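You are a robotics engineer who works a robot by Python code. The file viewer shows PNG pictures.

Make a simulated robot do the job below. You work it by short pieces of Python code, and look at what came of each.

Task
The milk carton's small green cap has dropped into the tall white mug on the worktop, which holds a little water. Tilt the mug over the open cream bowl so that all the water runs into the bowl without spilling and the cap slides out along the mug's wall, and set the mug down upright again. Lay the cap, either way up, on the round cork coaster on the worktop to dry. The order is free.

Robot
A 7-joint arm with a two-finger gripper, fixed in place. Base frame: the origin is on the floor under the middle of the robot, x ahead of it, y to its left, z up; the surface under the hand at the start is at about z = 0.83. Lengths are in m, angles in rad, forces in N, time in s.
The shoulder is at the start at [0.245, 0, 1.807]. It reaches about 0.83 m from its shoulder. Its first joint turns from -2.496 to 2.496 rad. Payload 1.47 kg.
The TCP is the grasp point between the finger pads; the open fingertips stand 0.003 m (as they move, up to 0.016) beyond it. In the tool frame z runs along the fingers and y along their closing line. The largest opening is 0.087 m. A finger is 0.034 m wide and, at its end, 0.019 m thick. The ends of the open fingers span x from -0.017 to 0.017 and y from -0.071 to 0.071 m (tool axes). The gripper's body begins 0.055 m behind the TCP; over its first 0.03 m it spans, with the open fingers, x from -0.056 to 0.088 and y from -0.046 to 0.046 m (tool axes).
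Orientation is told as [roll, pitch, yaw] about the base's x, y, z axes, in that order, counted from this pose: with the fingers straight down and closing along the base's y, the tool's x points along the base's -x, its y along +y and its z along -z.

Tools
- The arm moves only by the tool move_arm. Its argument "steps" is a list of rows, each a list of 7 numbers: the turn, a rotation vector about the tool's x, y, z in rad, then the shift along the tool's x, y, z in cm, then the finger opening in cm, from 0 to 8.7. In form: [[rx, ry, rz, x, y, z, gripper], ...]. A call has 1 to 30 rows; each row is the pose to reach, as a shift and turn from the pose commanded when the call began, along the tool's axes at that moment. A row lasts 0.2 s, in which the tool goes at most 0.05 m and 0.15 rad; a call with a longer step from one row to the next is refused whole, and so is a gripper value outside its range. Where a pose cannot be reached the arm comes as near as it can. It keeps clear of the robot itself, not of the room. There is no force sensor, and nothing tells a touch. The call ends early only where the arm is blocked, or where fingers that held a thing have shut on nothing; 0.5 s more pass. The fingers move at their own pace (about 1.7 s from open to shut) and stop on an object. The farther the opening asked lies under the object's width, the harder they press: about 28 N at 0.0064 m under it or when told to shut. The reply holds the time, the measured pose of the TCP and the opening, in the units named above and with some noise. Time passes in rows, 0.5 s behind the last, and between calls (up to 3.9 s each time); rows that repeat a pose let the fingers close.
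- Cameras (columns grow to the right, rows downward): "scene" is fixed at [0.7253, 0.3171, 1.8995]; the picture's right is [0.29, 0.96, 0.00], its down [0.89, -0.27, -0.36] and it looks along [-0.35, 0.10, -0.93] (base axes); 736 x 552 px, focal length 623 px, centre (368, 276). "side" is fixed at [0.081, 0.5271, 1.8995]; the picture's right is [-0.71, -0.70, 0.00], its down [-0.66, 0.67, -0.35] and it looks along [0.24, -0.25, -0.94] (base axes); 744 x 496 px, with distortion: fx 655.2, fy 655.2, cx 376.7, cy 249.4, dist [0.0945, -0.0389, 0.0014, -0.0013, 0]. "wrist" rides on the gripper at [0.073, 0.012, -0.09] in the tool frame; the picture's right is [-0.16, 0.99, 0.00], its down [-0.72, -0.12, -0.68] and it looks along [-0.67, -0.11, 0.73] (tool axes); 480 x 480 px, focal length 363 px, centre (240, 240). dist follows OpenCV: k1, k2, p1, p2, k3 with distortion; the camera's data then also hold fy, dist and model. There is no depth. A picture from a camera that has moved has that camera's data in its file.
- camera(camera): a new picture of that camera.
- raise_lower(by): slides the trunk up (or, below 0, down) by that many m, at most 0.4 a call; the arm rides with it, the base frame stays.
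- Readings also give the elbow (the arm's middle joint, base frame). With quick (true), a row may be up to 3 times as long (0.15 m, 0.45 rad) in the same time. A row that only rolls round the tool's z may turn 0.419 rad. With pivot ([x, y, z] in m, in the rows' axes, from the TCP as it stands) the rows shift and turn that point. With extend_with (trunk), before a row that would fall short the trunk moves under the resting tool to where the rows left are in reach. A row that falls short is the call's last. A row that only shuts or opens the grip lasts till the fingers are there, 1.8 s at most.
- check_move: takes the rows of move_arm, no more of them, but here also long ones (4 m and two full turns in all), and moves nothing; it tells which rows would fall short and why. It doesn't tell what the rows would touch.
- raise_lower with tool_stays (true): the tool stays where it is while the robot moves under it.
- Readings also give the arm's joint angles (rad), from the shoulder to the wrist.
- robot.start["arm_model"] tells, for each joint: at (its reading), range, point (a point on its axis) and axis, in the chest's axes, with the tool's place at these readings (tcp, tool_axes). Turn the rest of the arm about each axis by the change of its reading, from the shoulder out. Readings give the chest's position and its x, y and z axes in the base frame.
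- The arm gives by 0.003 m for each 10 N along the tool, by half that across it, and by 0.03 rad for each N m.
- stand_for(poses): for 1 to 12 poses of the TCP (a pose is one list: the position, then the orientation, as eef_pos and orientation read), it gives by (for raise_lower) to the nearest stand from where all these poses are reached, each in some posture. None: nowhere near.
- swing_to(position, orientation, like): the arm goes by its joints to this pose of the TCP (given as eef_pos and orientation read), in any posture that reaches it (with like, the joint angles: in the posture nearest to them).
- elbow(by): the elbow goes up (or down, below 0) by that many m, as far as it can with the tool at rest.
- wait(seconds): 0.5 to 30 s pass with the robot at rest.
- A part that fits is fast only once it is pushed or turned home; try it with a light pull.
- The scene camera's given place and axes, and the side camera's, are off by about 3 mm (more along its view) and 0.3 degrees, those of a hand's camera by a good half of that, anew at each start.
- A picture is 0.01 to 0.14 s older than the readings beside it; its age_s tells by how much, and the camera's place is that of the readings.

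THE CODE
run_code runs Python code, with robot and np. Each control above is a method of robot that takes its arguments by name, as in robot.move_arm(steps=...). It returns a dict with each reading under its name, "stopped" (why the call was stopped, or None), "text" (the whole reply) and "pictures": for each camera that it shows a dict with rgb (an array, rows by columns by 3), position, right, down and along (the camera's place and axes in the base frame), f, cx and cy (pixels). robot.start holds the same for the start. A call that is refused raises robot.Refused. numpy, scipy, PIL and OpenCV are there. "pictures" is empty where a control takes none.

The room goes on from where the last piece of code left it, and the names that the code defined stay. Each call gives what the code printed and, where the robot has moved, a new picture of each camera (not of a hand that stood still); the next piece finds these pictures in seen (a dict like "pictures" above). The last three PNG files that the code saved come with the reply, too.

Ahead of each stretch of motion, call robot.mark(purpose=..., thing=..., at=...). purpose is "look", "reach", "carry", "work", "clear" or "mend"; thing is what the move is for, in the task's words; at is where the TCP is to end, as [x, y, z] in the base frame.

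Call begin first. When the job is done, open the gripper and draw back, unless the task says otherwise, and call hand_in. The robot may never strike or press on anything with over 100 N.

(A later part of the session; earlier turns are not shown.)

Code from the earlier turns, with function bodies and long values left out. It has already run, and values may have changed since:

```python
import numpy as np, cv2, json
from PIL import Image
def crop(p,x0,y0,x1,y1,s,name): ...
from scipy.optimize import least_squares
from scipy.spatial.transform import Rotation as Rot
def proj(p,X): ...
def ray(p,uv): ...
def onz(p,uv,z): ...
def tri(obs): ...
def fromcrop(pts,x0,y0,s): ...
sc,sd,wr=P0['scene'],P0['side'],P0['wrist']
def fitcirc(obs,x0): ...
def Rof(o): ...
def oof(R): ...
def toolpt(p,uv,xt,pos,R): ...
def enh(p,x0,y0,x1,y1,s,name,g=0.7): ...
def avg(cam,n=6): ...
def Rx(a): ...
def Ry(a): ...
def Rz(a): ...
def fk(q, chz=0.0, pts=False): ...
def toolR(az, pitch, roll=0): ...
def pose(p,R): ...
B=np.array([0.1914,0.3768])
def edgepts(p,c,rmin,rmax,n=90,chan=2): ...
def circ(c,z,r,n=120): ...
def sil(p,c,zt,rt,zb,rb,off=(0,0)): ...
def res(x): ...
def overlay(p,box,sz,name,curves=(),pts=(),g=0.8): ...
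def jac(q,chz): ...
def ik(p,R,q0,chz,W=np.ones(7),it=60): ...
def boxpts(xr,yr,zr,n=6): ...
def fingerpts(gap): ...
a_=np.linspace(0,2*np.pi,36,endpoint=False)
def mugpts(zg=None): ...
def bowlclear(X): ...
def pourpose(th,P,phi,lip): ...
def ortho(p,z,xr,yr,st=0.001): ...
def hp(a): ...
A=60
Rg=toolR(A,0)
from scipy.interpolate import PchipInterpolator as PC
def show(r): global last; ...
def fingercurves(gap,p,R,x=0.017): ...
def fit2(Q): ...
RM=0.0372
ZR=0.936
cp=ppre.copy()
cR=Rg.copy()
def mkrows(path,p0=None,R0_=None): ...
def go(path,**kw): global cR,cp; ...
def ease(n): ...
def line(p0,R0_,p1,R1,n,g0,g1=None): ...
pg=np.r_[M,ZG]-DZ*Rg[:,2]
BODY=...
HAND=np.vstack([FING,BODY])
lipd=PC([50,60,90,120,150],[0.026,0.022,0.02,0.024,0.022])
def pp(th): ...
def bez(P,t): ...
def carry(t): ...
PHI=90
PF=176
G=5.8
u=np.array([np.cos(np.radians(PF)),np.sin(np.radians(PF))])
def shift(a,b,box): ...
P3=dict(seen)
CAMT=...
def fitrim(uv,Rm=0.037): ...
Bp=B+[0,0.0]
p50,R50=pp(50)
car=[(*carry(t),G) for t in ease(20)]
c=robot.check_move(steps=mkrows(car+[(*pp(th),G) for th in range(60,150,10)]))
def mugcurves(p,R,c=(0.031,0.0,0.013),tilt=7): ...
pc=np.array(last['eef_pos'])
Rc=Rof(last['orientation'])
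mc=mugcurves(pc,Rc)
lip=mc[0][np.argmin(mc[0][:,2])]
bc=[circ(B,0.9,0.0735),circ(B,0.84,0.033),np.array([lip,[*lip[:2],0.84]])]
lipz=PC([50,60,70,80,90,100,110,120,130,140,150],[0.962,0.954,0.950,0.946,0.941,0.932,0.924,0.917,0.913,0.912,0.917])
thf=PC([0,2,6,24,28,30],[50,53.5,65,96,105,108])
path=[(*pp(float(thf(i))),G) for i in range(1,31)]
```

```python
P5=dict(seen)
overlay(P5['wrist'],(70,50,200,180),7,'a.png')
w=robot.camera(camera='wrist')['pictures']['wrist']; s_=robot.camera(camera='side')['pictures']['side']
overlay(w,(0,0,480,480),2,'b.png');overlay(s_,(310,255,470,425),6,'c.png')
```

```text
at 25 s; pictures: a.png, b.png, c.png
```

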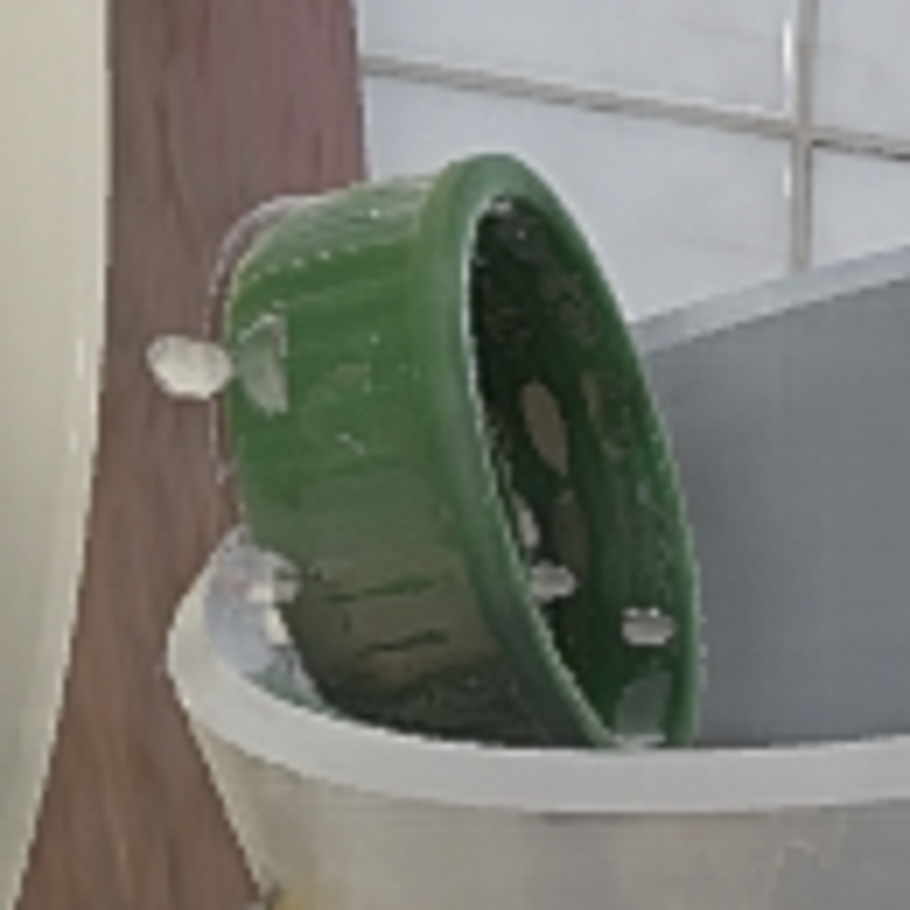

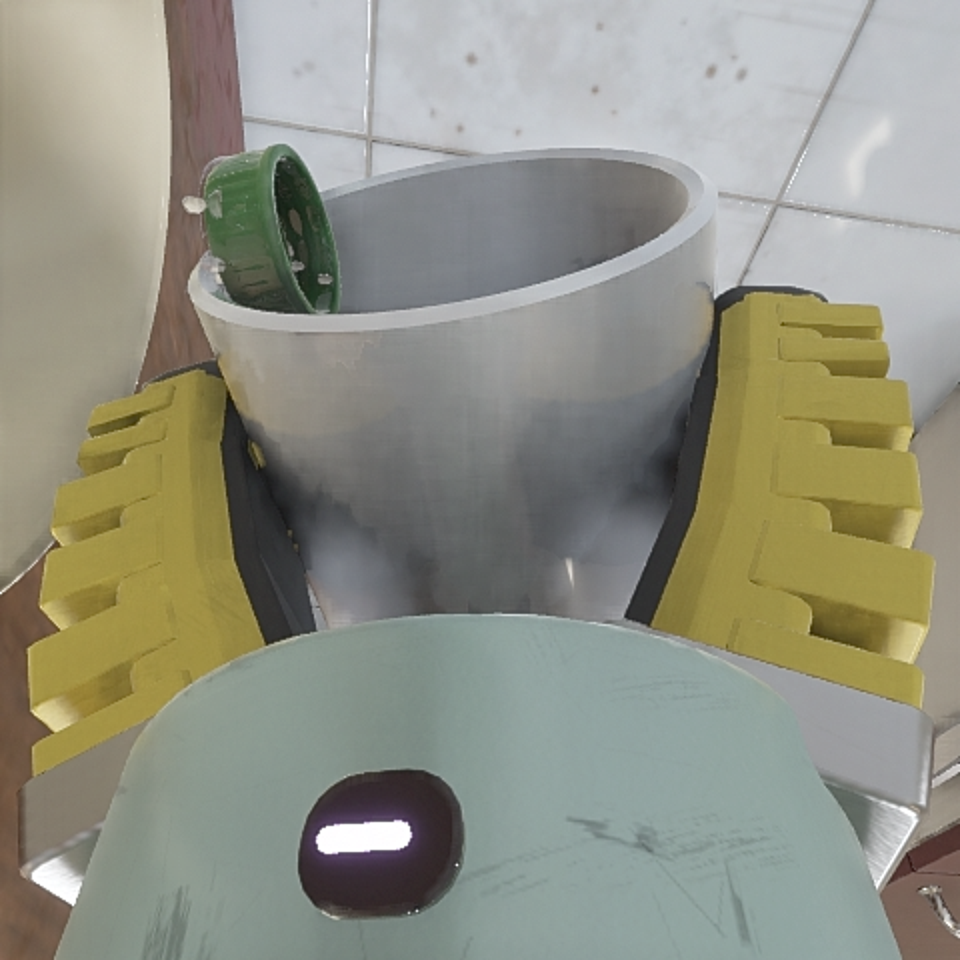

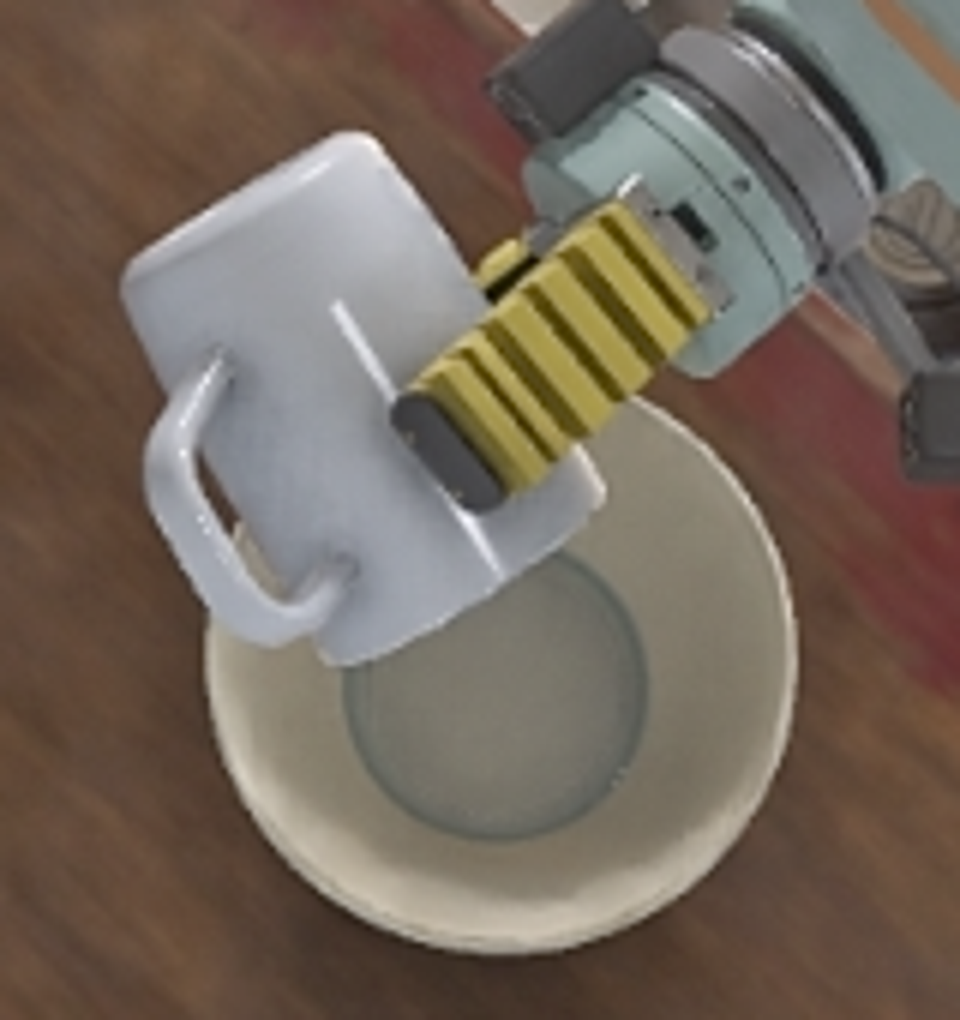

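```python
def pp2(th):
    t=np.clip((th-108)/8,0,1); t=t*t*(3-2*t)
    d=float(lipd(108))*(1-t)+0.019*t
    return pourpose(th,PF,PHI,[*(Bp+[0,0.004*t]-d*u),float(lipz(th))])
path=[(*pp2(108+18*t),G) for t in ease(12)]
print([round(bowlclear(HAND@R.T+p),3) for p,R,g in path])
r=go(path)
```

```text
[np.float64(0.011), np.float64(0.011), np.float64(0.011), np.float64(0.012), np.float64(0.013), np.float64(0.013), np.float64(0.013), np.float64(0.014), np.float64(0.014), np.float64(0.014), np.float64(0.014), np.float64(0.014)]
time: 27.2
eef_pos: [0.2148, 0.3682, 0.9639]
orientation: [1.568, -0.627, -0.069]
finger_gap: 0.0668
joint angles: [-1.396, -0.115, -0.211, 0.387, -0.688, 0.126, 1.189]
elbow: [0.176, 0.0092, 1.0133]
joints allow a turn about the tool's z of: [2.967, -4.538]
trunk travel left (down, up): [-0.725, 0.515]
chest position: [0.0001, -0.0008, 1.3489]
chest axes: [[1.0, 0.0, -0.0001], [0.0, 1.0, -0.0004], [0.0001, 0.0004, 1.0]]
err [-0.0006 -0.0019 -0.0003] [-0.0022  0.0015 -0.0008] stopped None
at 27 s; pictures: scene, wrist, side
```

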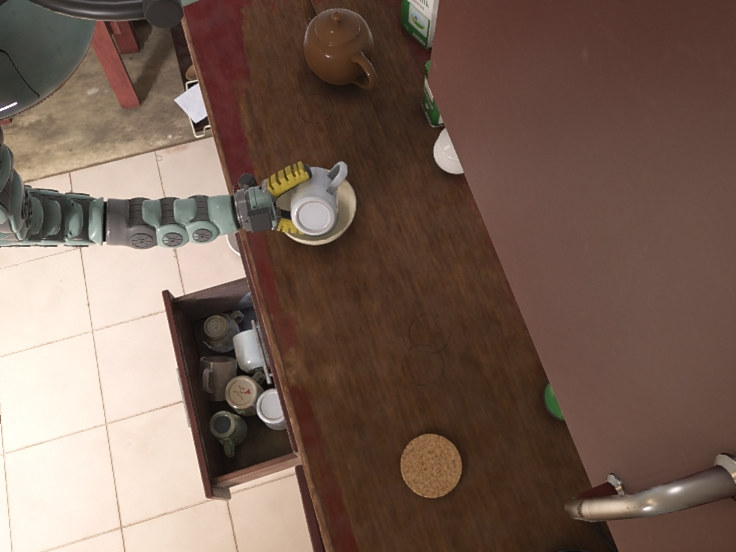

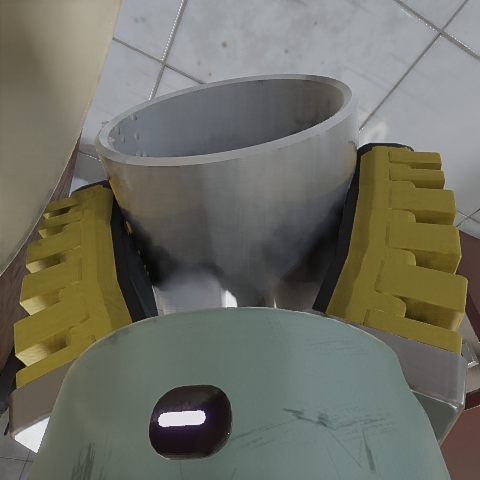

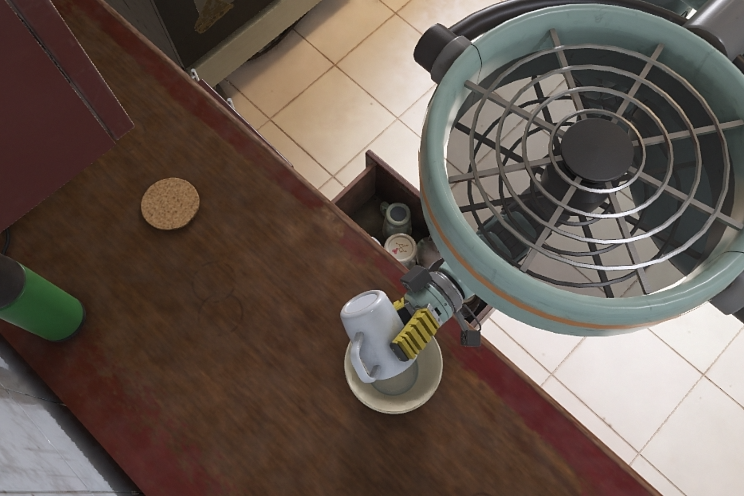

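```python
fw=Rg[:,2]; Rset=toolR(A,-3); pset=pg-0.015*fw; phov=pset+0.005*fw+[0,0,0.02]
def back(s):
    if s<=1: return pp2(126-76*s)
    t=s-1
    p=bez([p50,p50+[0.04,0.012,0.012],phov+[-0.01,-0.005,0.055],phov],t)
    th=50*max(0,1-t/0.8)**1.5; k=t*t*(3-2*t)
    return p,Rz(np.radians(PF+(A+PHI-PF)*k))@Ry(np.radians(th))@toolR(-PHI,-3*k)
def resample(f,s0,s1,n,L=0.16,ramp=0.15):
    ss=np.linspace(s0,s1,400); Q=[f(s) for s in ss]
    d=np.r_[0,np.cumsum([np.hypot(np.linalg.norm(b[0]-a[0]),L*Rot.from_matrix(a[1].T@b[1]).magnitude()) for a,b in zip(Q,Q[1:])])]
    tt=(np.arange(n)+0.5)/n; v=np.minimum(1,np.minimum(tt,1-tt)/ramp); x=np.cumsum(v)/v.sum()*d[-1]
    return [f(s) for s in np.interp(x,d,ss)]
def stepsz(path):
    Q=[(cp,cR)]+[(p,R) for p,R,g in path]
    return max(np.linalg.norm(b[0]-a[0]) for a,b in zip(Q,Q[1:])),max(Rot.from_matrix(a[1].T@b[1]).magnitude() for a,b in zip(Q,Q[1:]))
path=[(p,R,G) for p,R in resample(back,0,2,30)]
print(stepsz(path),min(bowlclear(HAND@R.T+p) for p,R,g in path),min(bowlclear(mugpts()@R.T+p) for p,R,g in path))
c=robot.check_move(steps=mkrows(path[1:]+[(pset,Rset,G)])); print(c['text'])
if 'every row' in c['text'] and stepsz(path)[1]<0.15 and min(bowlclear(mugpts()@R.T+p) for p,R,g in path)>0.01:
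    robot.mark(purpose='carry',thing='tall white mug',at=[float(v) for v in pset])
    r=go(path)
```

```text
(np.float64(0.016443049491981818), 0.1164927465097358) 0.01037203120388637 0.014044351940311586
every row is in reach
time: 33.5
eef_pos: [0.4179, 0.4318, 0.9205]
orientation: [3.118, 1.513, 1.024]
finger_gap: 0.0668
joint angles: [-1.33, 0.093, 0.002, 0.147, 0.394, 0.269, 2.845]
elbow: [0.2753, 0.1243, 1.0056]
joints allow a turn about the tool's z of: [0.175, -5.934]
trunk travel left (down, up): [-0.725, 0.515]
chest position: [-0.0001, -0.0008, 1.349]
chest axes: [[1.0, 0.0, -0.0003], [0.0, 1.0, -0.0003], [0.0003, 0.0003, 1.0]]
err [-0.0004  0.0007 -0.0015] [ 0.004  -0.0039  0.0004] stopped None
at 34 s; pictures: scene, wrist, side
```

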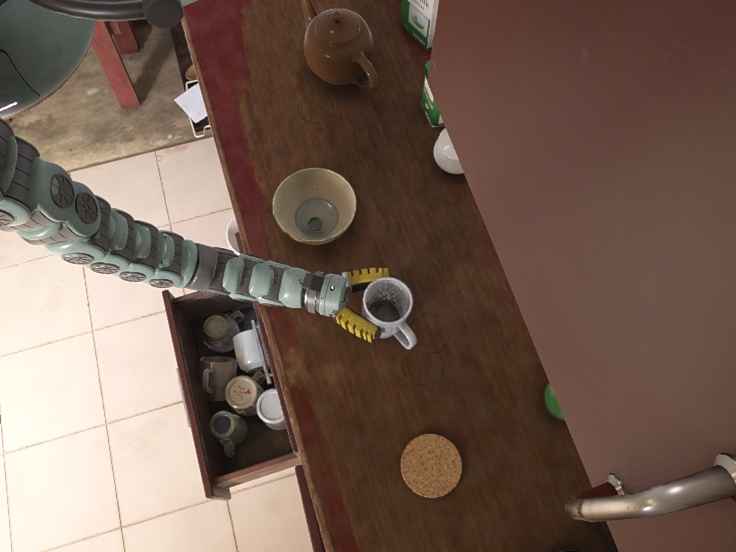

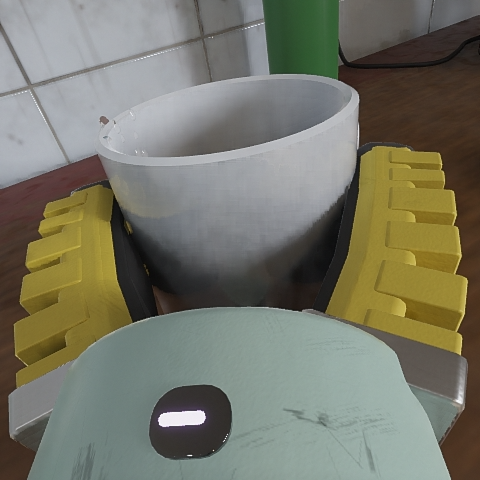

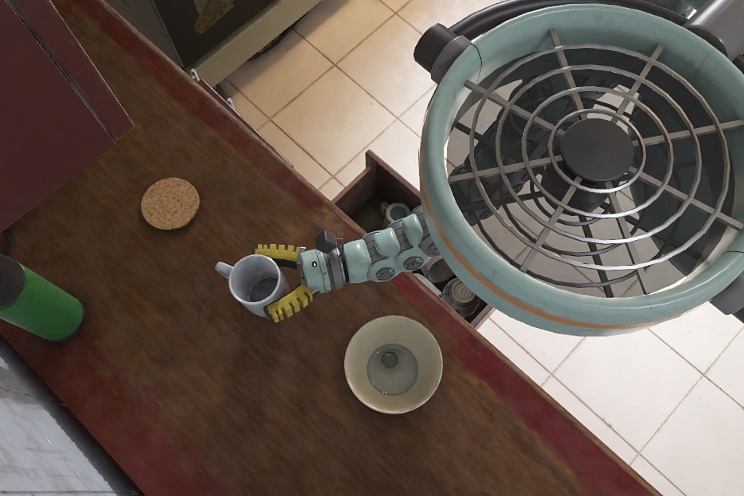

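```python
P6=dict(seen)
scB,sdB=avg('scene',4),avg('side',4)
a=np.hstack([np.array(Image.fromarray((255*(p['rgb'][y:y+70,x:x+70]/255.)**0.7).astype(np.uint8)).resize((700,700),Image.BICUBIC)) for p,x,y in ((scB,353,268),(sdB,220,245))]); Image.fromarray(a).save('a.png')
overlay(scB,(285,185,345,245),15,'b.png');overlay(sdB,(360,335,425,400),15,'c.png')
```

```text
at 34 s; pictures: a.png, b.png, c.png
```

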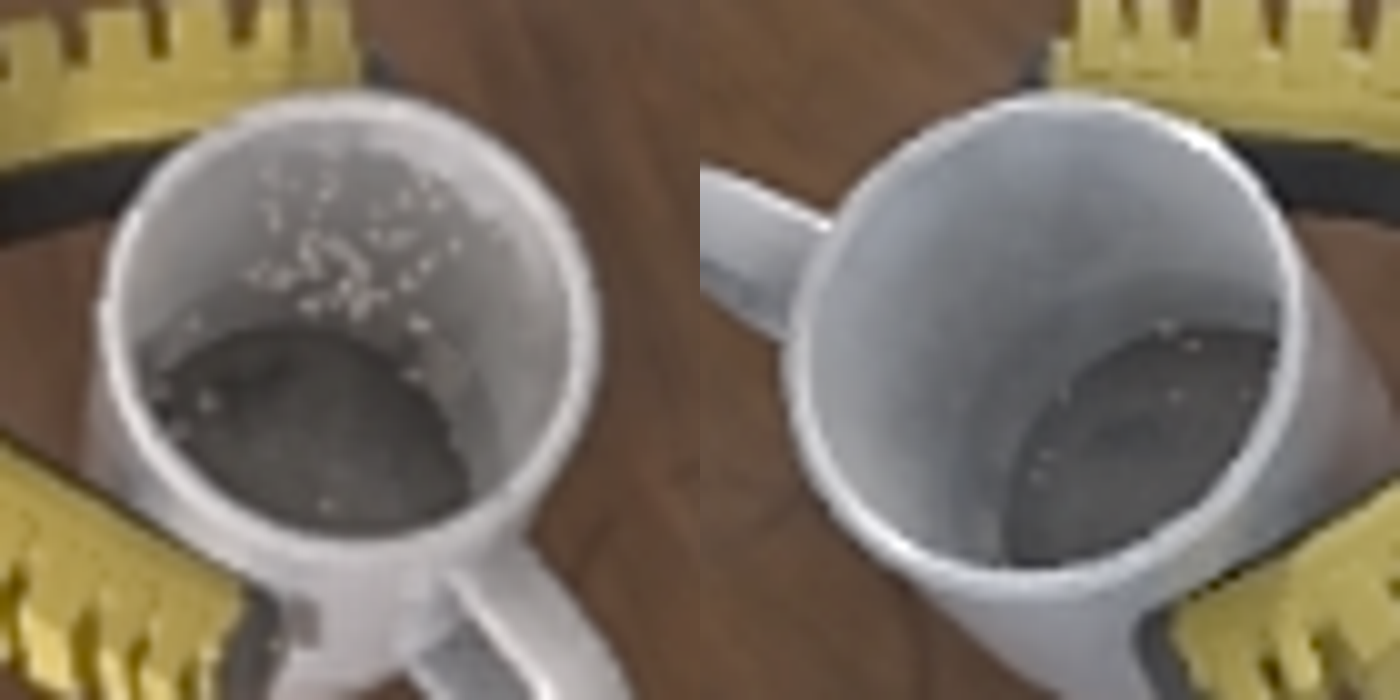

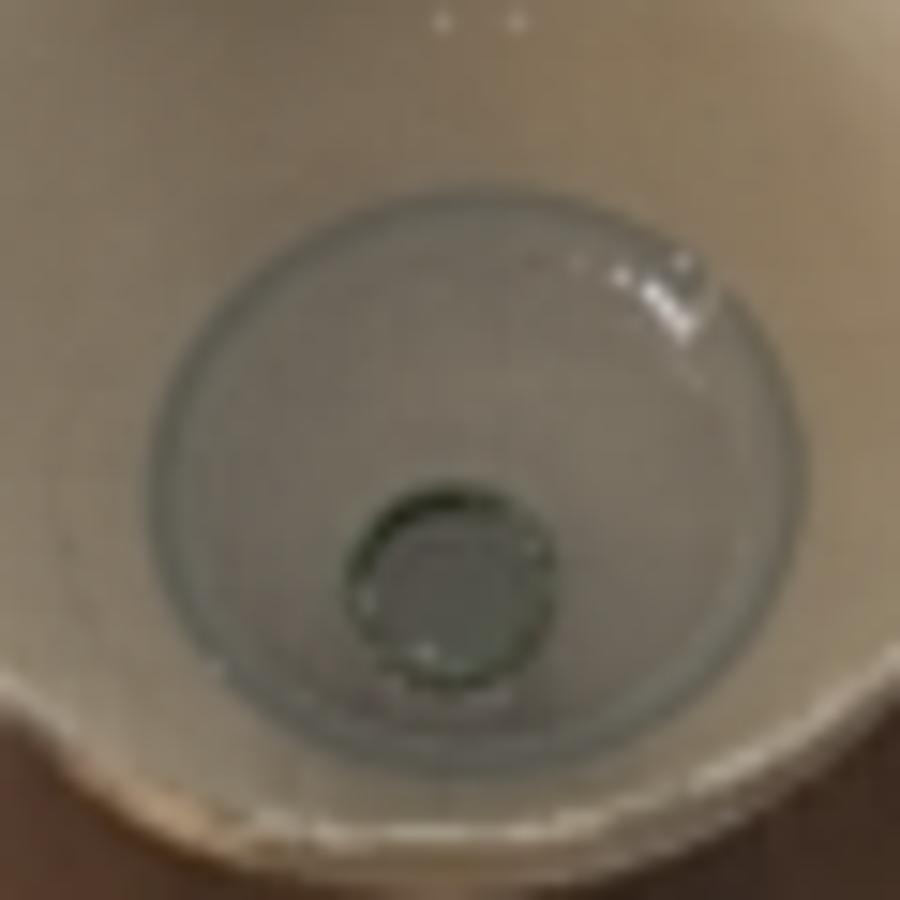

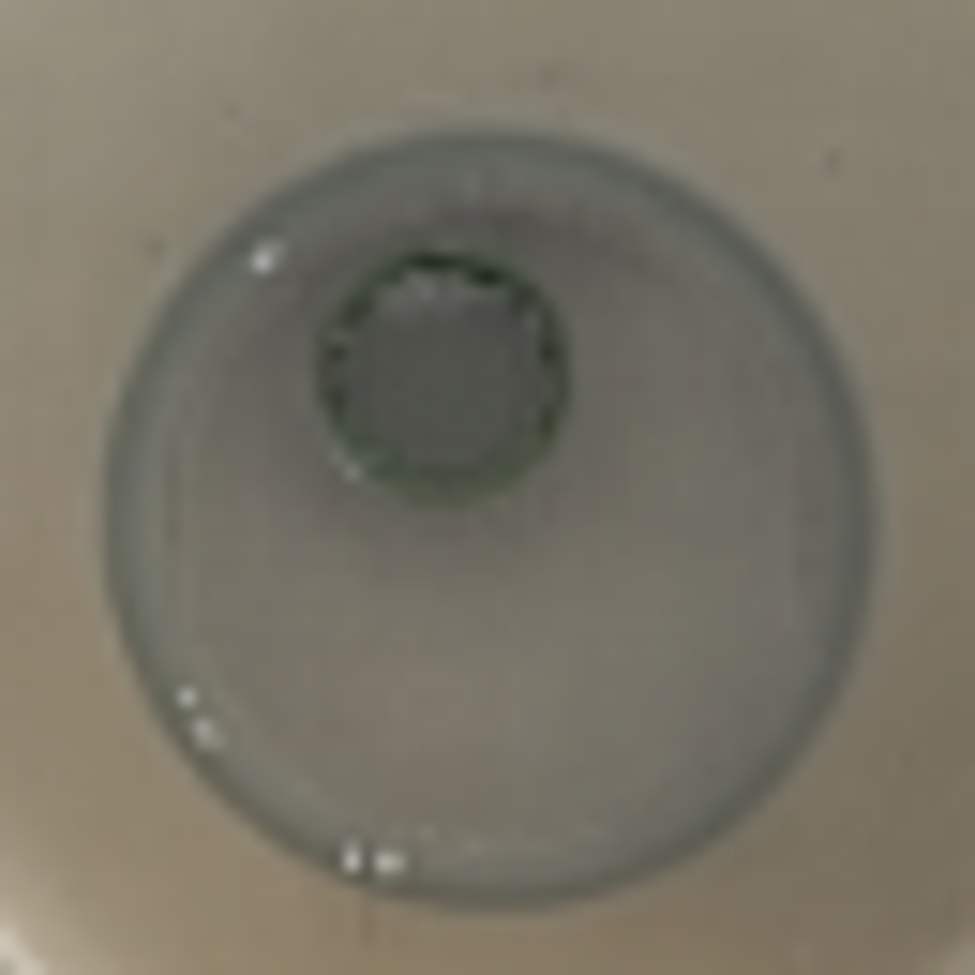

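```python
keys=[(0.005,0.017),(0.005,0.012),(0.005,0.0075),(0.0048,0.0045),(0.003,0.002),(0.001,0.0005),(0,0.0)]
path=[(pset+f*fw+[0,0,h],Rset,G) for f,h in keys]
r=go(path)
w=robot.camera(camera='wrist')['pictures']['wrist']; print(shift(P3['wrist'],w,(125,120,320,180)))
Image.fromarray(w['rgb']).save('a.png')
sh=shift(P3['wrist'],w,(125,120,320,180))
if r['stopped'] is None and sh[1]>=3:
    robot.mark(purpose='clear',thing='tall white mug',at=[float(v) for v in pset-0.05*fw+[0,0,0.03]])
    r=go([(pset,Rset,8.7)])
X,e=tri([(scB,fromcrop((452,586),285,185,15)),(sdB,fromcrop((444,376),360,335,15))]); print('cap',X,e,X[:2]-B)
print('water',tri([(scB,fromcrop((476,482),285,185,15)),(sdB,fromcrop((490,520),360,335,15))]))
```

```text
time: 35.3
eef_pos: [0.4168, 0.4271, 0.9054]
orientation: [3.141, 1.508, 1.047]
finger_gap: 0.0668
joint angles: [-1.356, 0.12, 0.009, 0.082, 0.367, 0.325, 2.925]
elbow: [0.2792, 0.1337, 0.9988]
joints allow a turn about the tool's z of: [0.0, -5.934]
trunk travel left (down, up): [-0.725, 0.515]
chest position: [0.0002, -0.0006, 1.3491]
chest axes: [[1.0, 0.0, 0.0001], [0.0, 1.0, 0.0], [-0.0001, 0.0, 1.0]]
err [0.001  0.0004 0.0034] [ 0.009  -0.0052  0.0004] stopped None
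(np.int64(1), np.int64(2), 0.98)
cap [0.2053 0.3705 0.8488] [array([0.3, 0. ]), array([ 0.3, -0.2])] [ 0.0139 -0.0063]
water (array([0.1913, 0.3775, 0.8468]), [array([0.4, 0. ]), array([ 0.4, -0.3])])
at 35 s; pictures: scene, wrist, side, a.png
```

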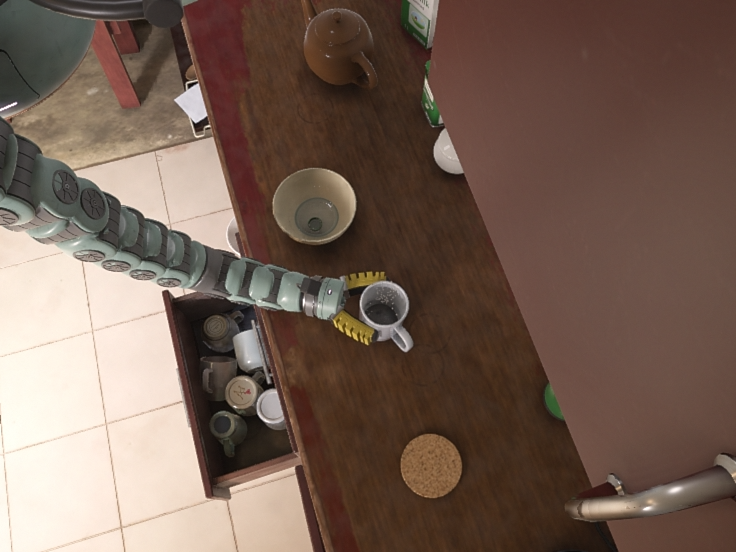

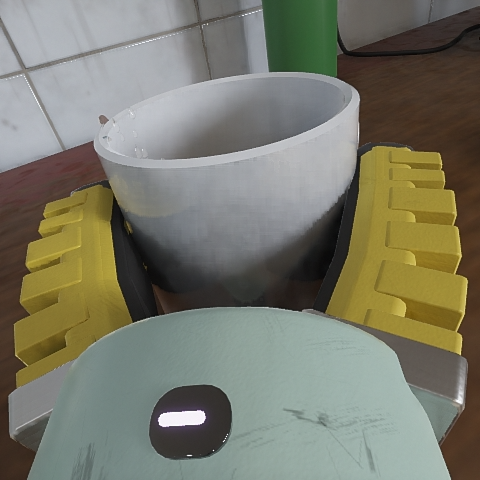

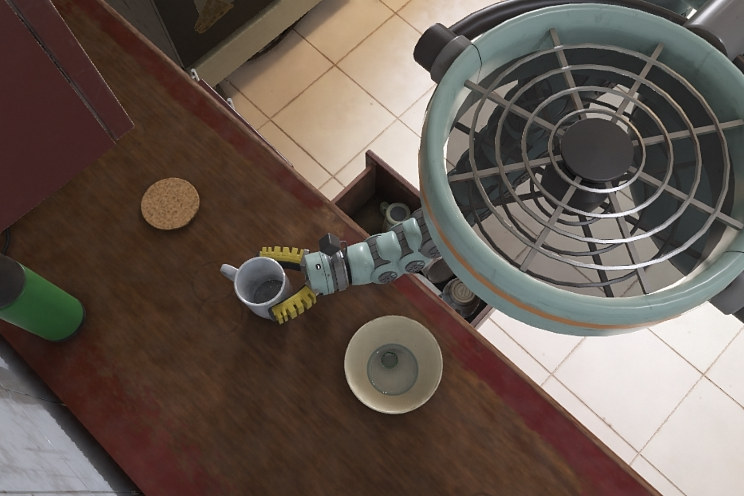

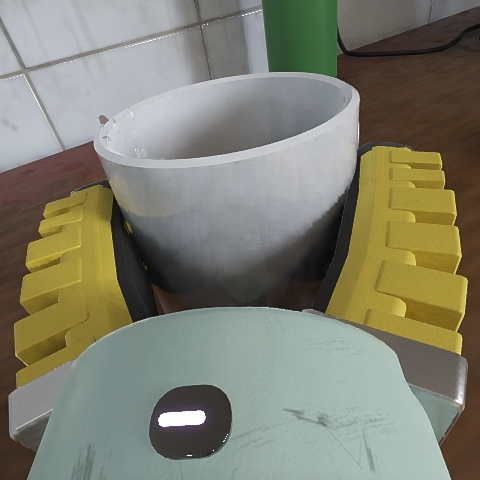

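```python
CAP=np.array([0.2053,0.3705]); M2=(np.array(last['eef_pos'])+0.007*fw)[:2]
def mugclear(X):
    r=np.linalg.norm(X[:,:2]-M2,axis=1)-RM; h=X[:,2]-ZR
    return np.min(np.where((r>0)&(h>0),np.hypot(r,h),np.maximum(r,h)))
chz=1.349
Rb=toolR(156,82); pb=np.r_[B+0.35*(CAP-B),0.858]
qb,e=ik(pb,Rb,[-1.53,0.2,0,0.15,0,-0.35,1.95],chz); print('pick',qb,e)
pab=pb+[0,0,0.085]; qab,e=ik(pab,Rb,qb,chz); print('above',qab,e)
pret=pset-0.06*fw+[0,0,0.075]; Rret=toolR(66,18)
def retf(t):
    return bez([pset,pset-0.04*fw+[0,0,0.008],pret],t), toolR(60+6*t*t,-3+21*t*t)
ret=[(p,R,g) for (p,R),g in zip(resample(retf,0,1,8,ramp=0.3),[8.7,8.7,8.7,8.4,7.2,6.0,4.8,3.8])]
q=np.array(last['joint angles'])
for p,R,g in ret:
    q,e=ik(p,R,q,chz); H=np.vstack([fingerpts(g/100),BODY])@R.T+p; print(p,q,round(mugclear(H),3))
for t in np.linspace(0,1,11):
    p,R=fk(q+(qab-q)*t,chz); H=np.vstack([fingerpts(0.05),BODY])@R.T+p; print(round(t,1),p,round(mugclear(H),3),round(bowlclear(H),3))
```

```text
pick [-1.5422  0.1422 -0.065   0.3431  0.008  -0.5808  2.0132] 3.4085688640361777e-08
above [-1.5587  0.1484 -0.0797  0.4488 -0.0238 -0.6807  2.0279] 0.051250720826911914
[0.4137 0.423  0.903 ] [-1.3482  0.1045  0.0026  0.1044  0.3771  0.309   2.8976] 0.013
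[0.4077 0.4127 0.9081] [-1.3303  0.0656 -0.0067  0.1628  0.3944  0.2679  2.8365] 0.02
[0.4003 0.3999 0.9202] [-1.2815  0.0114 -0.027   0.253   0.4182  0.1862  2.7298] 0.029
[0.3949 0.3906 0.9343] [-1.2063 -0.0298 -0.0621  0.3299  0.4205  0.0973  2.6224] 0.033
[0.391  0.3837 0.9491] [-1.1185 -0.0611 -0.1191  0.3951  0.3854  0.004   2.5196] 0.032
[0.3879 0.3784 0.9643] [-1.0469 -0.0842 -0.2001  0.4511  0.2984 -0.0903  2.4313] 0.033
[0.3863 0.3756 0.9738] [-1.0268 -0.0935 -0.2587  0.4824  0.2144 -0.1468  2.3922] 0.035
[0.3858 0.3748 0.977 ] [-1.0259 -0.0955 -0.2783  0.4924  0.1818 -0.1648  2.3833] 0.034
0.0 [0.3858 0.3748 0.977 ] 0.038 0.096
0.1 [0.3528 0.3999 0.9709] 0.022 0.067
0.2 [0.3208 0.4176 0.9641] 0.024 0.045
0.3 [0.2913 0.4287 0.9571] 0.043 0.032
0.4 [0.2654 0.4341 0.9505] 0.068 0.026
0.5 [0.2438 0.4349 0.9448] 0.091 0.03
0.6 [0.2267 0.4322 0.9409] 0.11 0.038
0.7 [0.214  0.4269 0.9393] 0.122 0.033
0.8 [0.2052 0.4199 0.9407] 0.13 0.033
0.9 [0.1996 0.4115 0.9453] 0.138 0.037
1.0 [0.1964 0.4023 0.9535] 0.149 0.046
at 35 s; pictures: none, as the robot has not moved
```

```python
pret=pset-0.065*fw+[0,0,0.03]
def retf(t):
    return bez([pset,pset-0.04*fw+[0,0,0.006],pret],t), toolR(60+4*t*t,-3+11*t*t)
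ret=[(pset,Rset,8.7)]+[(p,R,g) for (p,R),g in zip(resample(retf,0,1,8,ramp=0.3),[8.7,8.7,8.7,8.2,7.1,6.0,4.9,3.8])]
c=robot.check_move(steps=mkrows(ret)); print(c['text'])
print([round(mugclear(np.vstack([fingerpts(g/100),BODY])@R.T+p),3) for p,R,g in ret])
robot.mark(purpose='clear',thing='tall white mug',at=[float(v) for v in pret+[0,0,0.06]])
r=go(ret)
if r['stopped'] is None:
    r=robot.raise_lower(by=0.06); show(r); cp=cp+[0,0,0.06]
```

```text
every row is in reach
[np.float64(0.01), np.float64(0.012), np.float64(0.017), np.float64(0.025), np.float64(0.03), np.float64(0.029), np.float64(0.03), np.float64(0.029), np.float64(0.026)]
time: 38.1
eef_pos: [0.3842, 0.3721, 0.9317]
orientation: [-0.02, 1.43, -2.048]
finger_gap: 0.0398
joint angles: [-1.185, -0.066, -0.073, 0.37, 0.375, 0.056, 2.637]
elbow: [0.2332, 0.0406, 1.0064]
joints allow a turn about the tool's z of: [0.873, -6.283]
trunk travel left (down, up): [-0.725, 0.515]
chest position: [-0.0, -0.0006, 1.349]
chest axes: [[1.0, 0.0, -0.0001], [0.0, 1.0, 0.0], [0.0001, 0.0, 1.0]]
err [ 0.0009  0.0016 -0.0003] [ 0.0002  0.003  -0.0036] stopped None
time: 39.4
eef_pos: [0.3832, 0.3709, 0.9917]
orientation: [-0.027, 1.432, -2.052]
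finger_gap: 0.0398
joint angles: [-1.192, -0.065, -0.07, 0.368, 0.393, 0.059, 2.628]
elbow: [0.2335, 0.0417, 1.0636]
trunk travel left (down, up): [-0.785, 0.455]
chest position: [0.0002, 0.0007, 1.4104]
chest axes: [[1.0, 0.0, -0.0001], [0.0, 1.0, 0.0], [0.0001, 0.0, 1.0]]
at 39 s; pictures: scene, wrist, side
```

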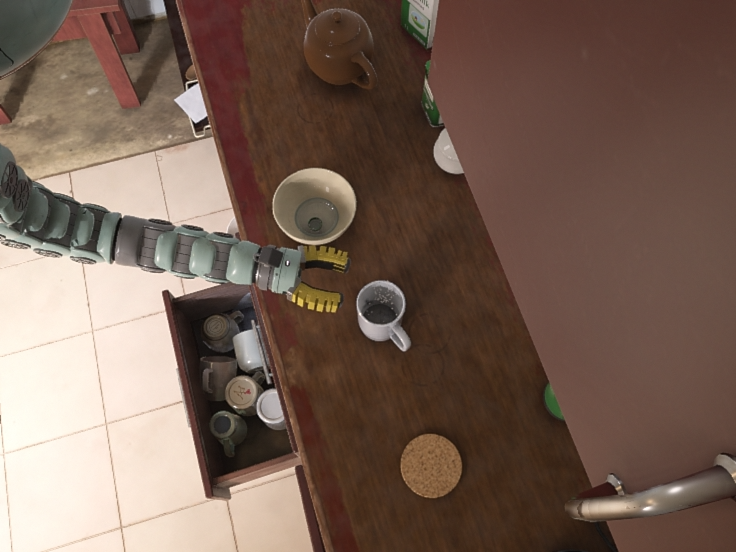

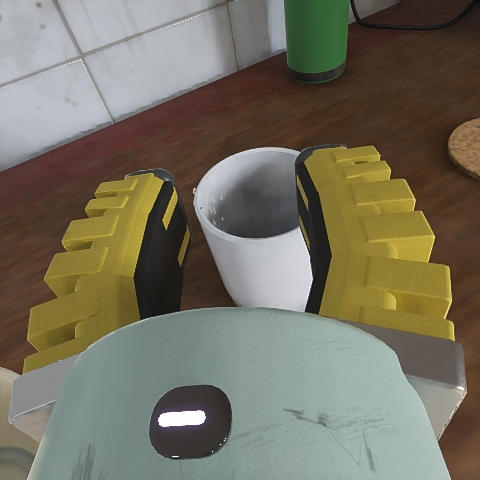

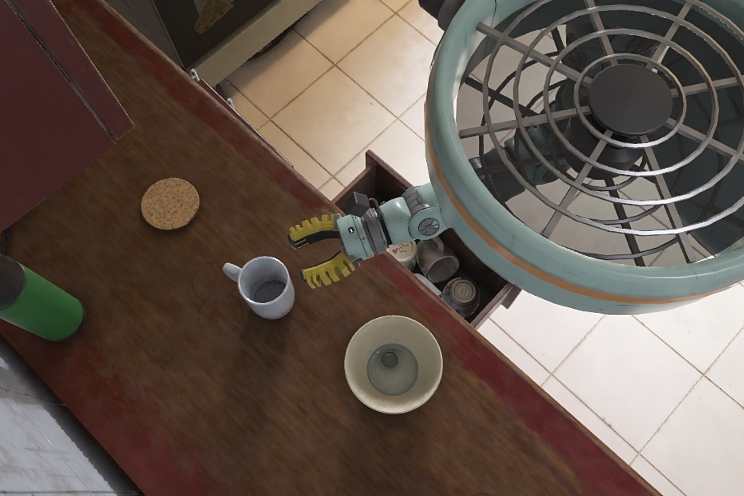

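```python
P7=dict(seen); pc7=np.array(last['eef_pos']);Rc7=Rof(last['orientation'])
scC,sdC,wrC=avg('scene',5),avg('side',5),avg('wrist',3)
overlay(wrC,(20,125,460,345),3,'a.png',g=0.6)
overlay(scC,(280,235,365,325),11,'b.png',g=0.6);overlay(sdC,(275,200,370,300),10,'c.png',g=0.6)
```

```text
at 39 s; pictures: a.png, b.png, c.png
```

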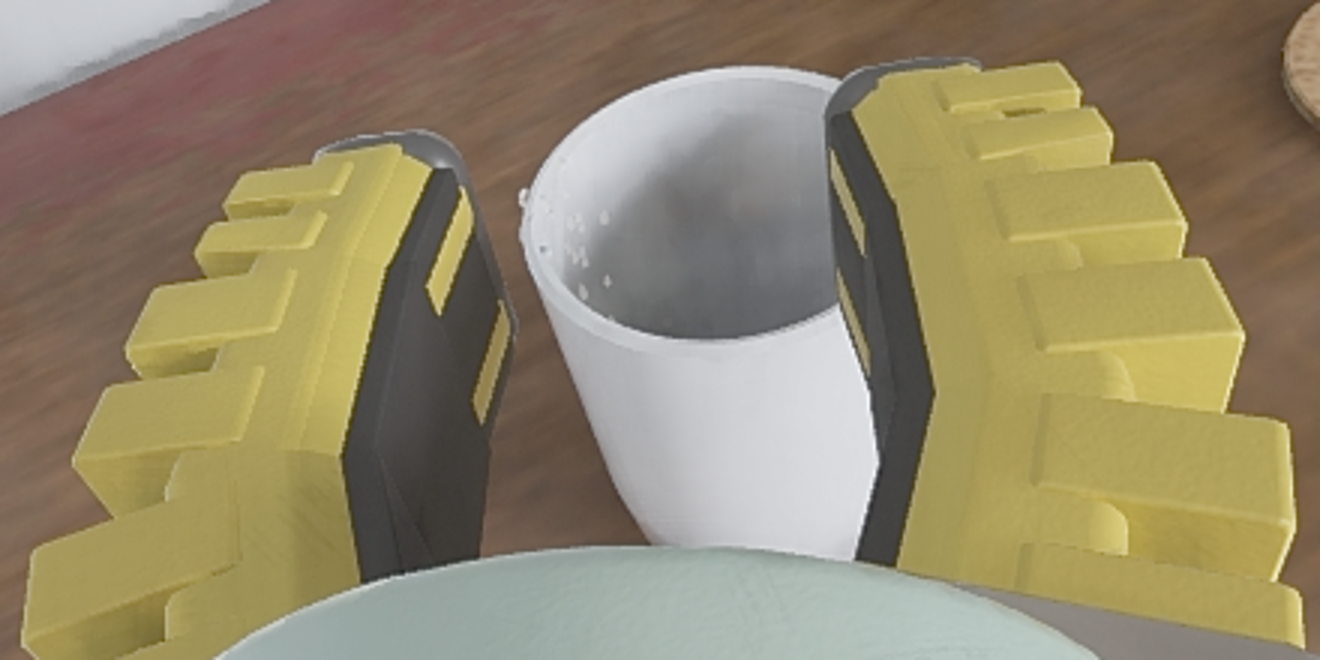

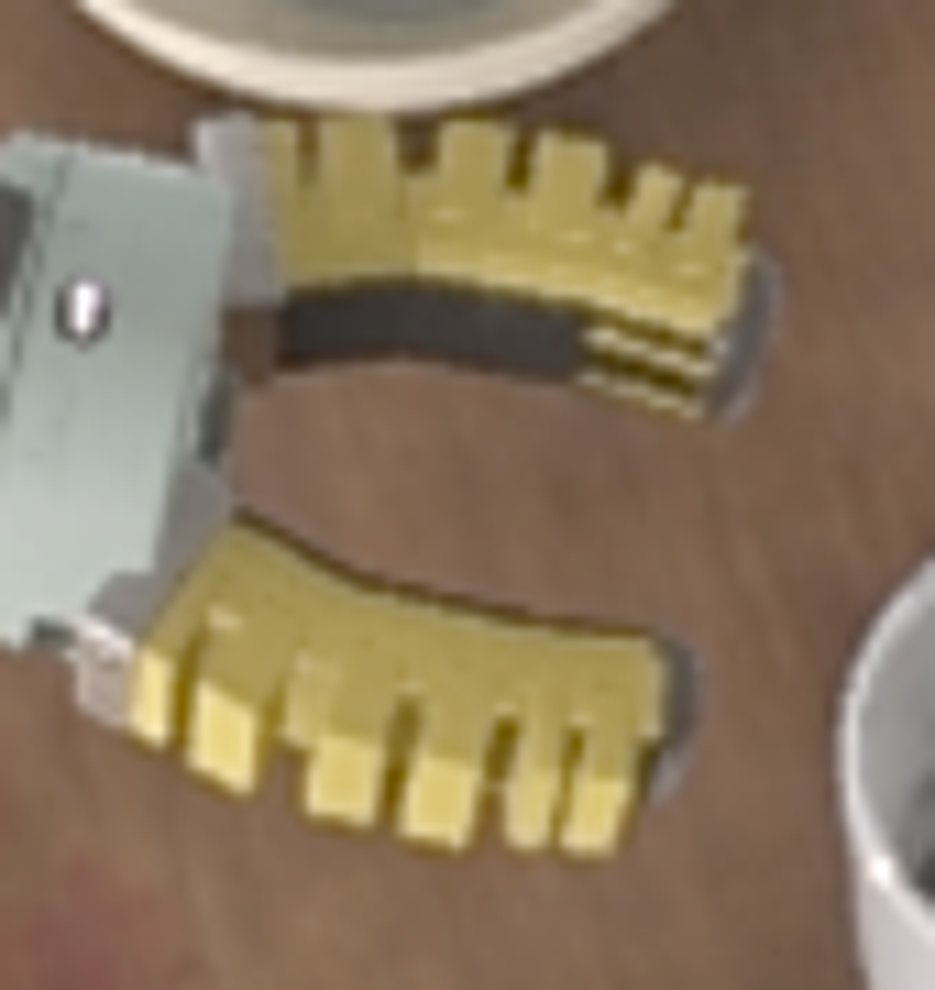

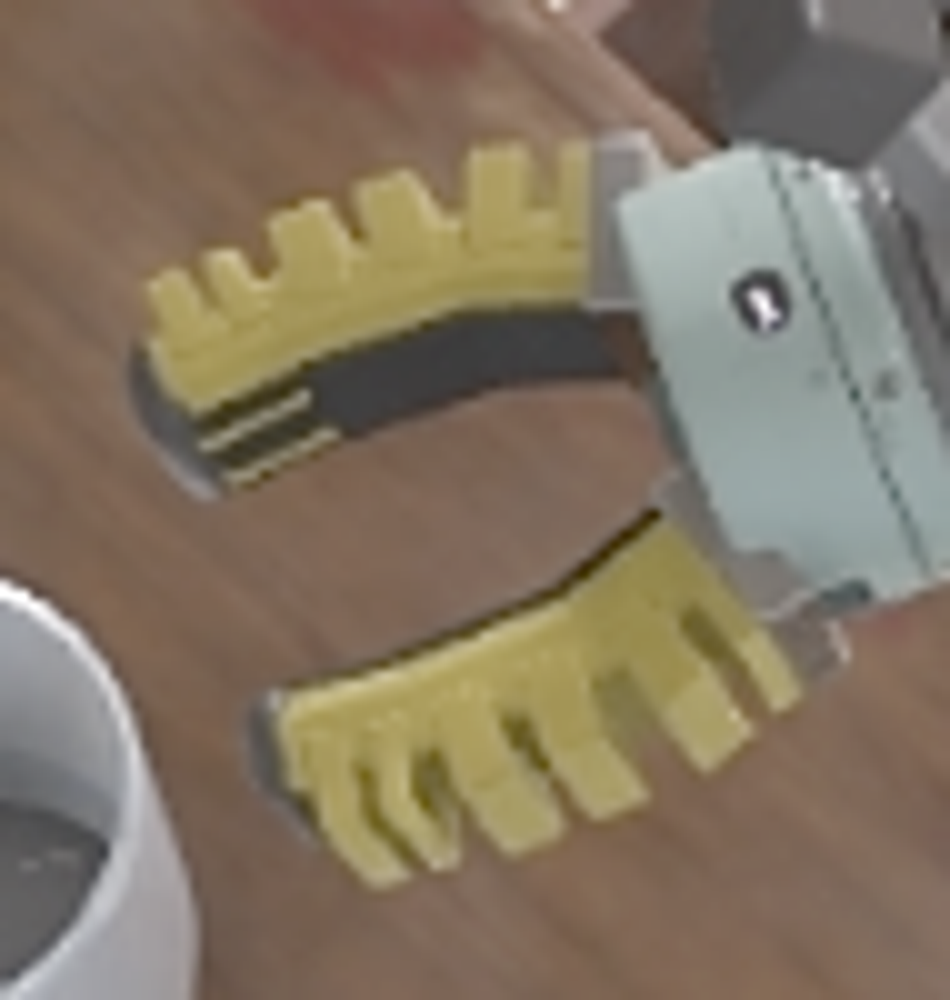

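```python
I3=np.eye(3); z3=np.zeros(3)
def tp(pts,x): return toolpt(CAMT,fromcrop(pts,20,125,3),x,z3,I3)
print('L yellow inner',tp([(360,580),(342,457),(387,268),(432,168)],0.015))
print('R yellow inner',tp([(899,568),(934,397),(897,205),(852,110)],0.015))
print('L black inner',tp([(378,457),(410,275),(452,170)],0.015))
print('R black inner',tp([(895,400),(868,215),(831,114)],0.015))
print('L black far',tp([(490,452),(515,335)],-0.015))
print('L end',tp([(400,145),(322,157),(315,155),(370,133),(425,130),(458,150)],0.015))
print('R end',tp([(882,77),(975,68),(981,62),(930,57),(865,67),(832,95)],0.015))
print('L ribs',tp([(245,172),(222,205),(195,250),(158,288),(127,345),(75,460),(25,560)],0.017))
print('R ribs',tp([(1058,62),(1080,95),(1112,135),(1155,162),(1185,222),(1243,330),(1288,425)],0.017))
print('scene');print(toolpt(scC,fromcrop([(748,187),(750,255),(718,325),(775,280),(630,780),(655,735),(657,642),(700,680),(415,272),(365,585)],280,235,11),0.015,pc7,Rc7))
print('side');print(toolpt(sdC,fromcrop([(320,825),(290,780),(285,700),(250,730),(145,285),(150,345),(190,410),(128,375),(560,597),(455,308)],275,200,10),0.015,pc7,Rc7))
# cap size from the picture on the lip
cw=fromcrop([(490,152),(440,185),(412,270),(420,400),(460,540),(530,680),(700,720),(698,600),(665,430),(600,270),(545,180)],70,50,7)
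d=ray(CAMT,cw);o=CAMT['position']
for y in (-0.017,-0.019,-0.021):
    Q=o+d*((y-o[1])/d[:,1])[:,None]; f=least_squares(lambda x:np.linalg.norm(Q[:,[0,2]]-x[:2],axis=1)-x[2],[.03,.01,.013]); print(y,f.x,np.std(f.fun))
print('cap dia side',2*fit2(onz(sdB,fromcrop([(316,370),(445,246),(572,375),(445,507),(355,285),(535,288)],360,335,15),0.849))[2],'scene',2*fit2(onz(scB,fromcrop([(345,590),(455,480),(560,580),(450,695)],285,185,15),0.849))[2])
print('water r',fit2(onz(sdB,fromcrop([(102,520),(490,125),(880,520),(490,915)],360,335,15),0.847)),'floor',fit2(onz(sd,fromcrop([(292,500),(463,350),(634,520),(463,694)],335,305,8),0.838)))
```

```text
L yellow inner [[ 0.015  -0.0164 -0.0461]
 [ 0.015  -0.0203 -0.0344]
 [ 0.015  -0.0211 -0.0112]
 [ 0.015  -0.0194  0.0049]]
R yellow inner [[ 0.015   0.0196 -0.0491]
 [ 0.015   0.0244 -0.0348]
 [ 0.015   0.0254 -0.0115]
 [ 0.015   0.0236  0.0049]]
L black inner [[ 0.015  -0.0173 -0.0348]
 [ 0.015  -0.0187 -0.0127]
 [ 0.015  -0.0171  0.004 ]]
R black inner [[ 0.015   0.0216 -0.0347]
 [ 0.015   0.0228 -0.0124]
 [ 0.015   0.0215  0.0047]]
L black far [[-0.015  -0.0198 -0.0077]
 [-0.015  -0.0189  0.0118]]
L end [[ 0.015  -0.0238  0.0103]
 [ 0.015  -0.0325  0.0101]
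 [ 0.015  -0.0334  0.0107]
 [ 0.015  -0.0278  0.0137]
 [ 0.015  -0.0214  0.0127]
 [ 0.015  -0.017   0.0077]]
R end [[0.015  0.0273 0.0104]
 [0.015  0.0365 0.0096]
 [0.015  0.0373 0.0106]
 [0.015  0.0326 0.013 ]
 [0.015  0.0259 0.0128]
 [0.015  0.022  0.0082]]
L ribs [[ 0.017  -0.0391  0.0058]
 [ 0.017  -0.0399  0.0001]
 [ 0.017  -0.0404 -0.0071]
 [ 0.017  -0.0422 -0.0124]
 [ 0.017  -0.0423 -0.0202]
 [ 0.017  -0.0415 -0.0335]
 [ 0.017  -0.0414 -0.043 ]]
R ribs [[ 0.017   0.0433  0.0052]
 [ 0.017   0.0436 -0.0011]
 [ 0.017   0.0444 -0.0081]
 [ 0.017   0.0465 -0.0128]
 [ 0.017   0.0461 -0.0211]
 [ 0.017   0.0457 -0.0336]
 [ 0.017   0.0451 -0.0425]]
scene
[[ 0.015  -0.0471  0.006 ]
 [ 0.015  -0.037   0.0081]
 [ 0.015  -0.0256  0.0055]
 [ 0.015  -0.034   0.0122]
 [ 0.015   0.0428  0.0054]
 [ 0.015   0.0357  0.0076]
 [ 0.015   0.0224  0.0055]
 [ 0.015   0.0266  0.0123]
 [ 0.015  -0.0242 -0.0377]
 [ 0.015   0.0227 -0.0356]]
side
[[ 0.015  -0.0435  0.0063]
 [ 0.015  -0.0355  0.0084]
 [ 0.015  -0.0239  0.0055]
 [ 0.015  -0.0263  0.0116]
 [ 0.015   0.0444  0.0058]
 [ 0.015   0.0352  0.0079]
 [ 0.015   0.0233  0.0053]
 [ 0.015   0.032   0.0123]
 [ 0.015  -0.0242 -0.0366]
 [ 0.015   0.0234 -0.0361]]
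-0.017 [0.0328 0.0057 0.0145] 0.0012069824849477368
-0.019 [0.0302 0.0119 0.0155] 0.0012855192107973853
-0.021 [0.0276 0.0181 0.0164] 0.0013640559366488018
cap dia side 0.02750897459955805 scene 0.028257120775920682
water r [0.1919 0.3778 0.0416] floor [0.192  0.3773 0.0345]
at 39 s; pictures: none, as the robot has not moved
```

```python
chz=1.410; B=np.array([0.1916,0.3773]); e2=(CAP-B)/np.linalg.norm(CAP-B); AZ=np.degrees(np.arctan2(-e2[1],-e2[0])); print(AZ,np.linalg.norm(CAP-B))
M2=fit2(onz(sdC,[(238.3,281),(265,256),(289.5,279),(263,305)],ZR))[:2]; print('mug now',M2)
Rb=toolR(AZ,78); pb=np.r_[B+0.002*e2,0.854]
qb,e=ik(pb,Rb,[-1.53,0.15,0,0.25,0,-0.5,2.0],chz); print('pick',qb,e)
pab=pb+[0,0,0.07]; qab,e=ik(pab,Rb,qb,chz); print('above',qab,e)
print('higher',ik(pb+[0,0,0.1],Rb,qb,chz))
q=np.array(last['joint angles'])
for t in np.linspace(0,1,11):
    p,R=fk(q+(qab-q)*t,chz); H=np.vstack([fingerpts(0.042),BODY])@R.T+p; print(round(t,1),p,round(mugclear(H),3),round(bowlclear(H),3))
```

```text
153.60247986452381 0.015294770348063447
mug now [0.4185 0.4309]
pick [-1.484   0.1664 -0.0646  0.2229  0.0795 -0.4357  1.9844] 1.5907400340344868e-06
above [-1.5018  0.1311 -0.0744  0.3576  0.0524 -0.579   2.0247] 5.495948727413025e-06
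higher (array([-1.5088,  0.1291, -0.0792,  0.3985,  0.0439, -0.6311,  2.0388]), np.float64(6.668614102177548e-06))
0.0 [0.3837 0.371  0.9912] 0.046 0.095
0.1 [0.3559 0.3966 0.9763] 0.025 0.073
0.2 [0.3278 0.4154 0.9621] 0.019 0.049
0.3 [0.3005 0.4274 0.9488] 0.035 0.025
0.4 [0.2753 0.4333 0.937 ] 0.06 0.01
0.5 [0.2528 0.4334 0.9271] 0.083 0.011
0.6 [0.2338 0.4286 0.9197] 0.103 0.018
0.7 [0.2184 0.4198 0.9152] 0.116 0.004
0.8 [0.2068 0.4076 0.9141] 0.126 0.005
0.9 [0.1986 0.3929 0.917 ] 0.133 0.015
1.0 [0.1934 0.3764 0.924 ] 0.141 0.03
at 39 s; pictures: none, as the robot has not moved
```

```python
pab=pb+[0,0,0.10]; qab,e=ik(pab,Rb,qb,chz)
cl=[]
for t in np.linspace(0,1,31):
    p,R=fk(q+(qab-q)*t,chz); H=np.vstack([fingerpts(0.042),BODY])@R.T+p; cl.append((mugclear(H),bowlclear(H)))
cl=np.min(cl,0); print(cl)
if cl.min()>0.015:
    robot.mark(purpose='reach',thing='small green cap',at=[float(v) for v in pb])
    po=pose(pab,Rb)
    r=robot.swing_to(position=po[:3],orientation=po[3:],like=[float(v) for v in qab]); show(r); cp,cR=pab.copy(),Rb.copy()
```

```text
[0.0242 0.0199]
time: 42.8
eef_pos: [0.1945, 0.3763, 0.9538]
orientation: [-0.003, 0.211, -0.465]
finger_gap: 0.0398
joint angles: [-1.478, 0.129, -0.11, 0.398, -0.014, -0.632, 2.012]
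elbow: [0.2272, 0.1982, 1.1383]
trunk travel left (down, up): [-0.785, 0.455]
chest position: [-0.0003, 0.0001, 1.4094]
chest axes: [[1.0, 0.0, 0.0], [0.0, 1.0, 0.0], [0.0, 0.0, 1.0]]
at 43 s; pictures: scene, wrist, side
```

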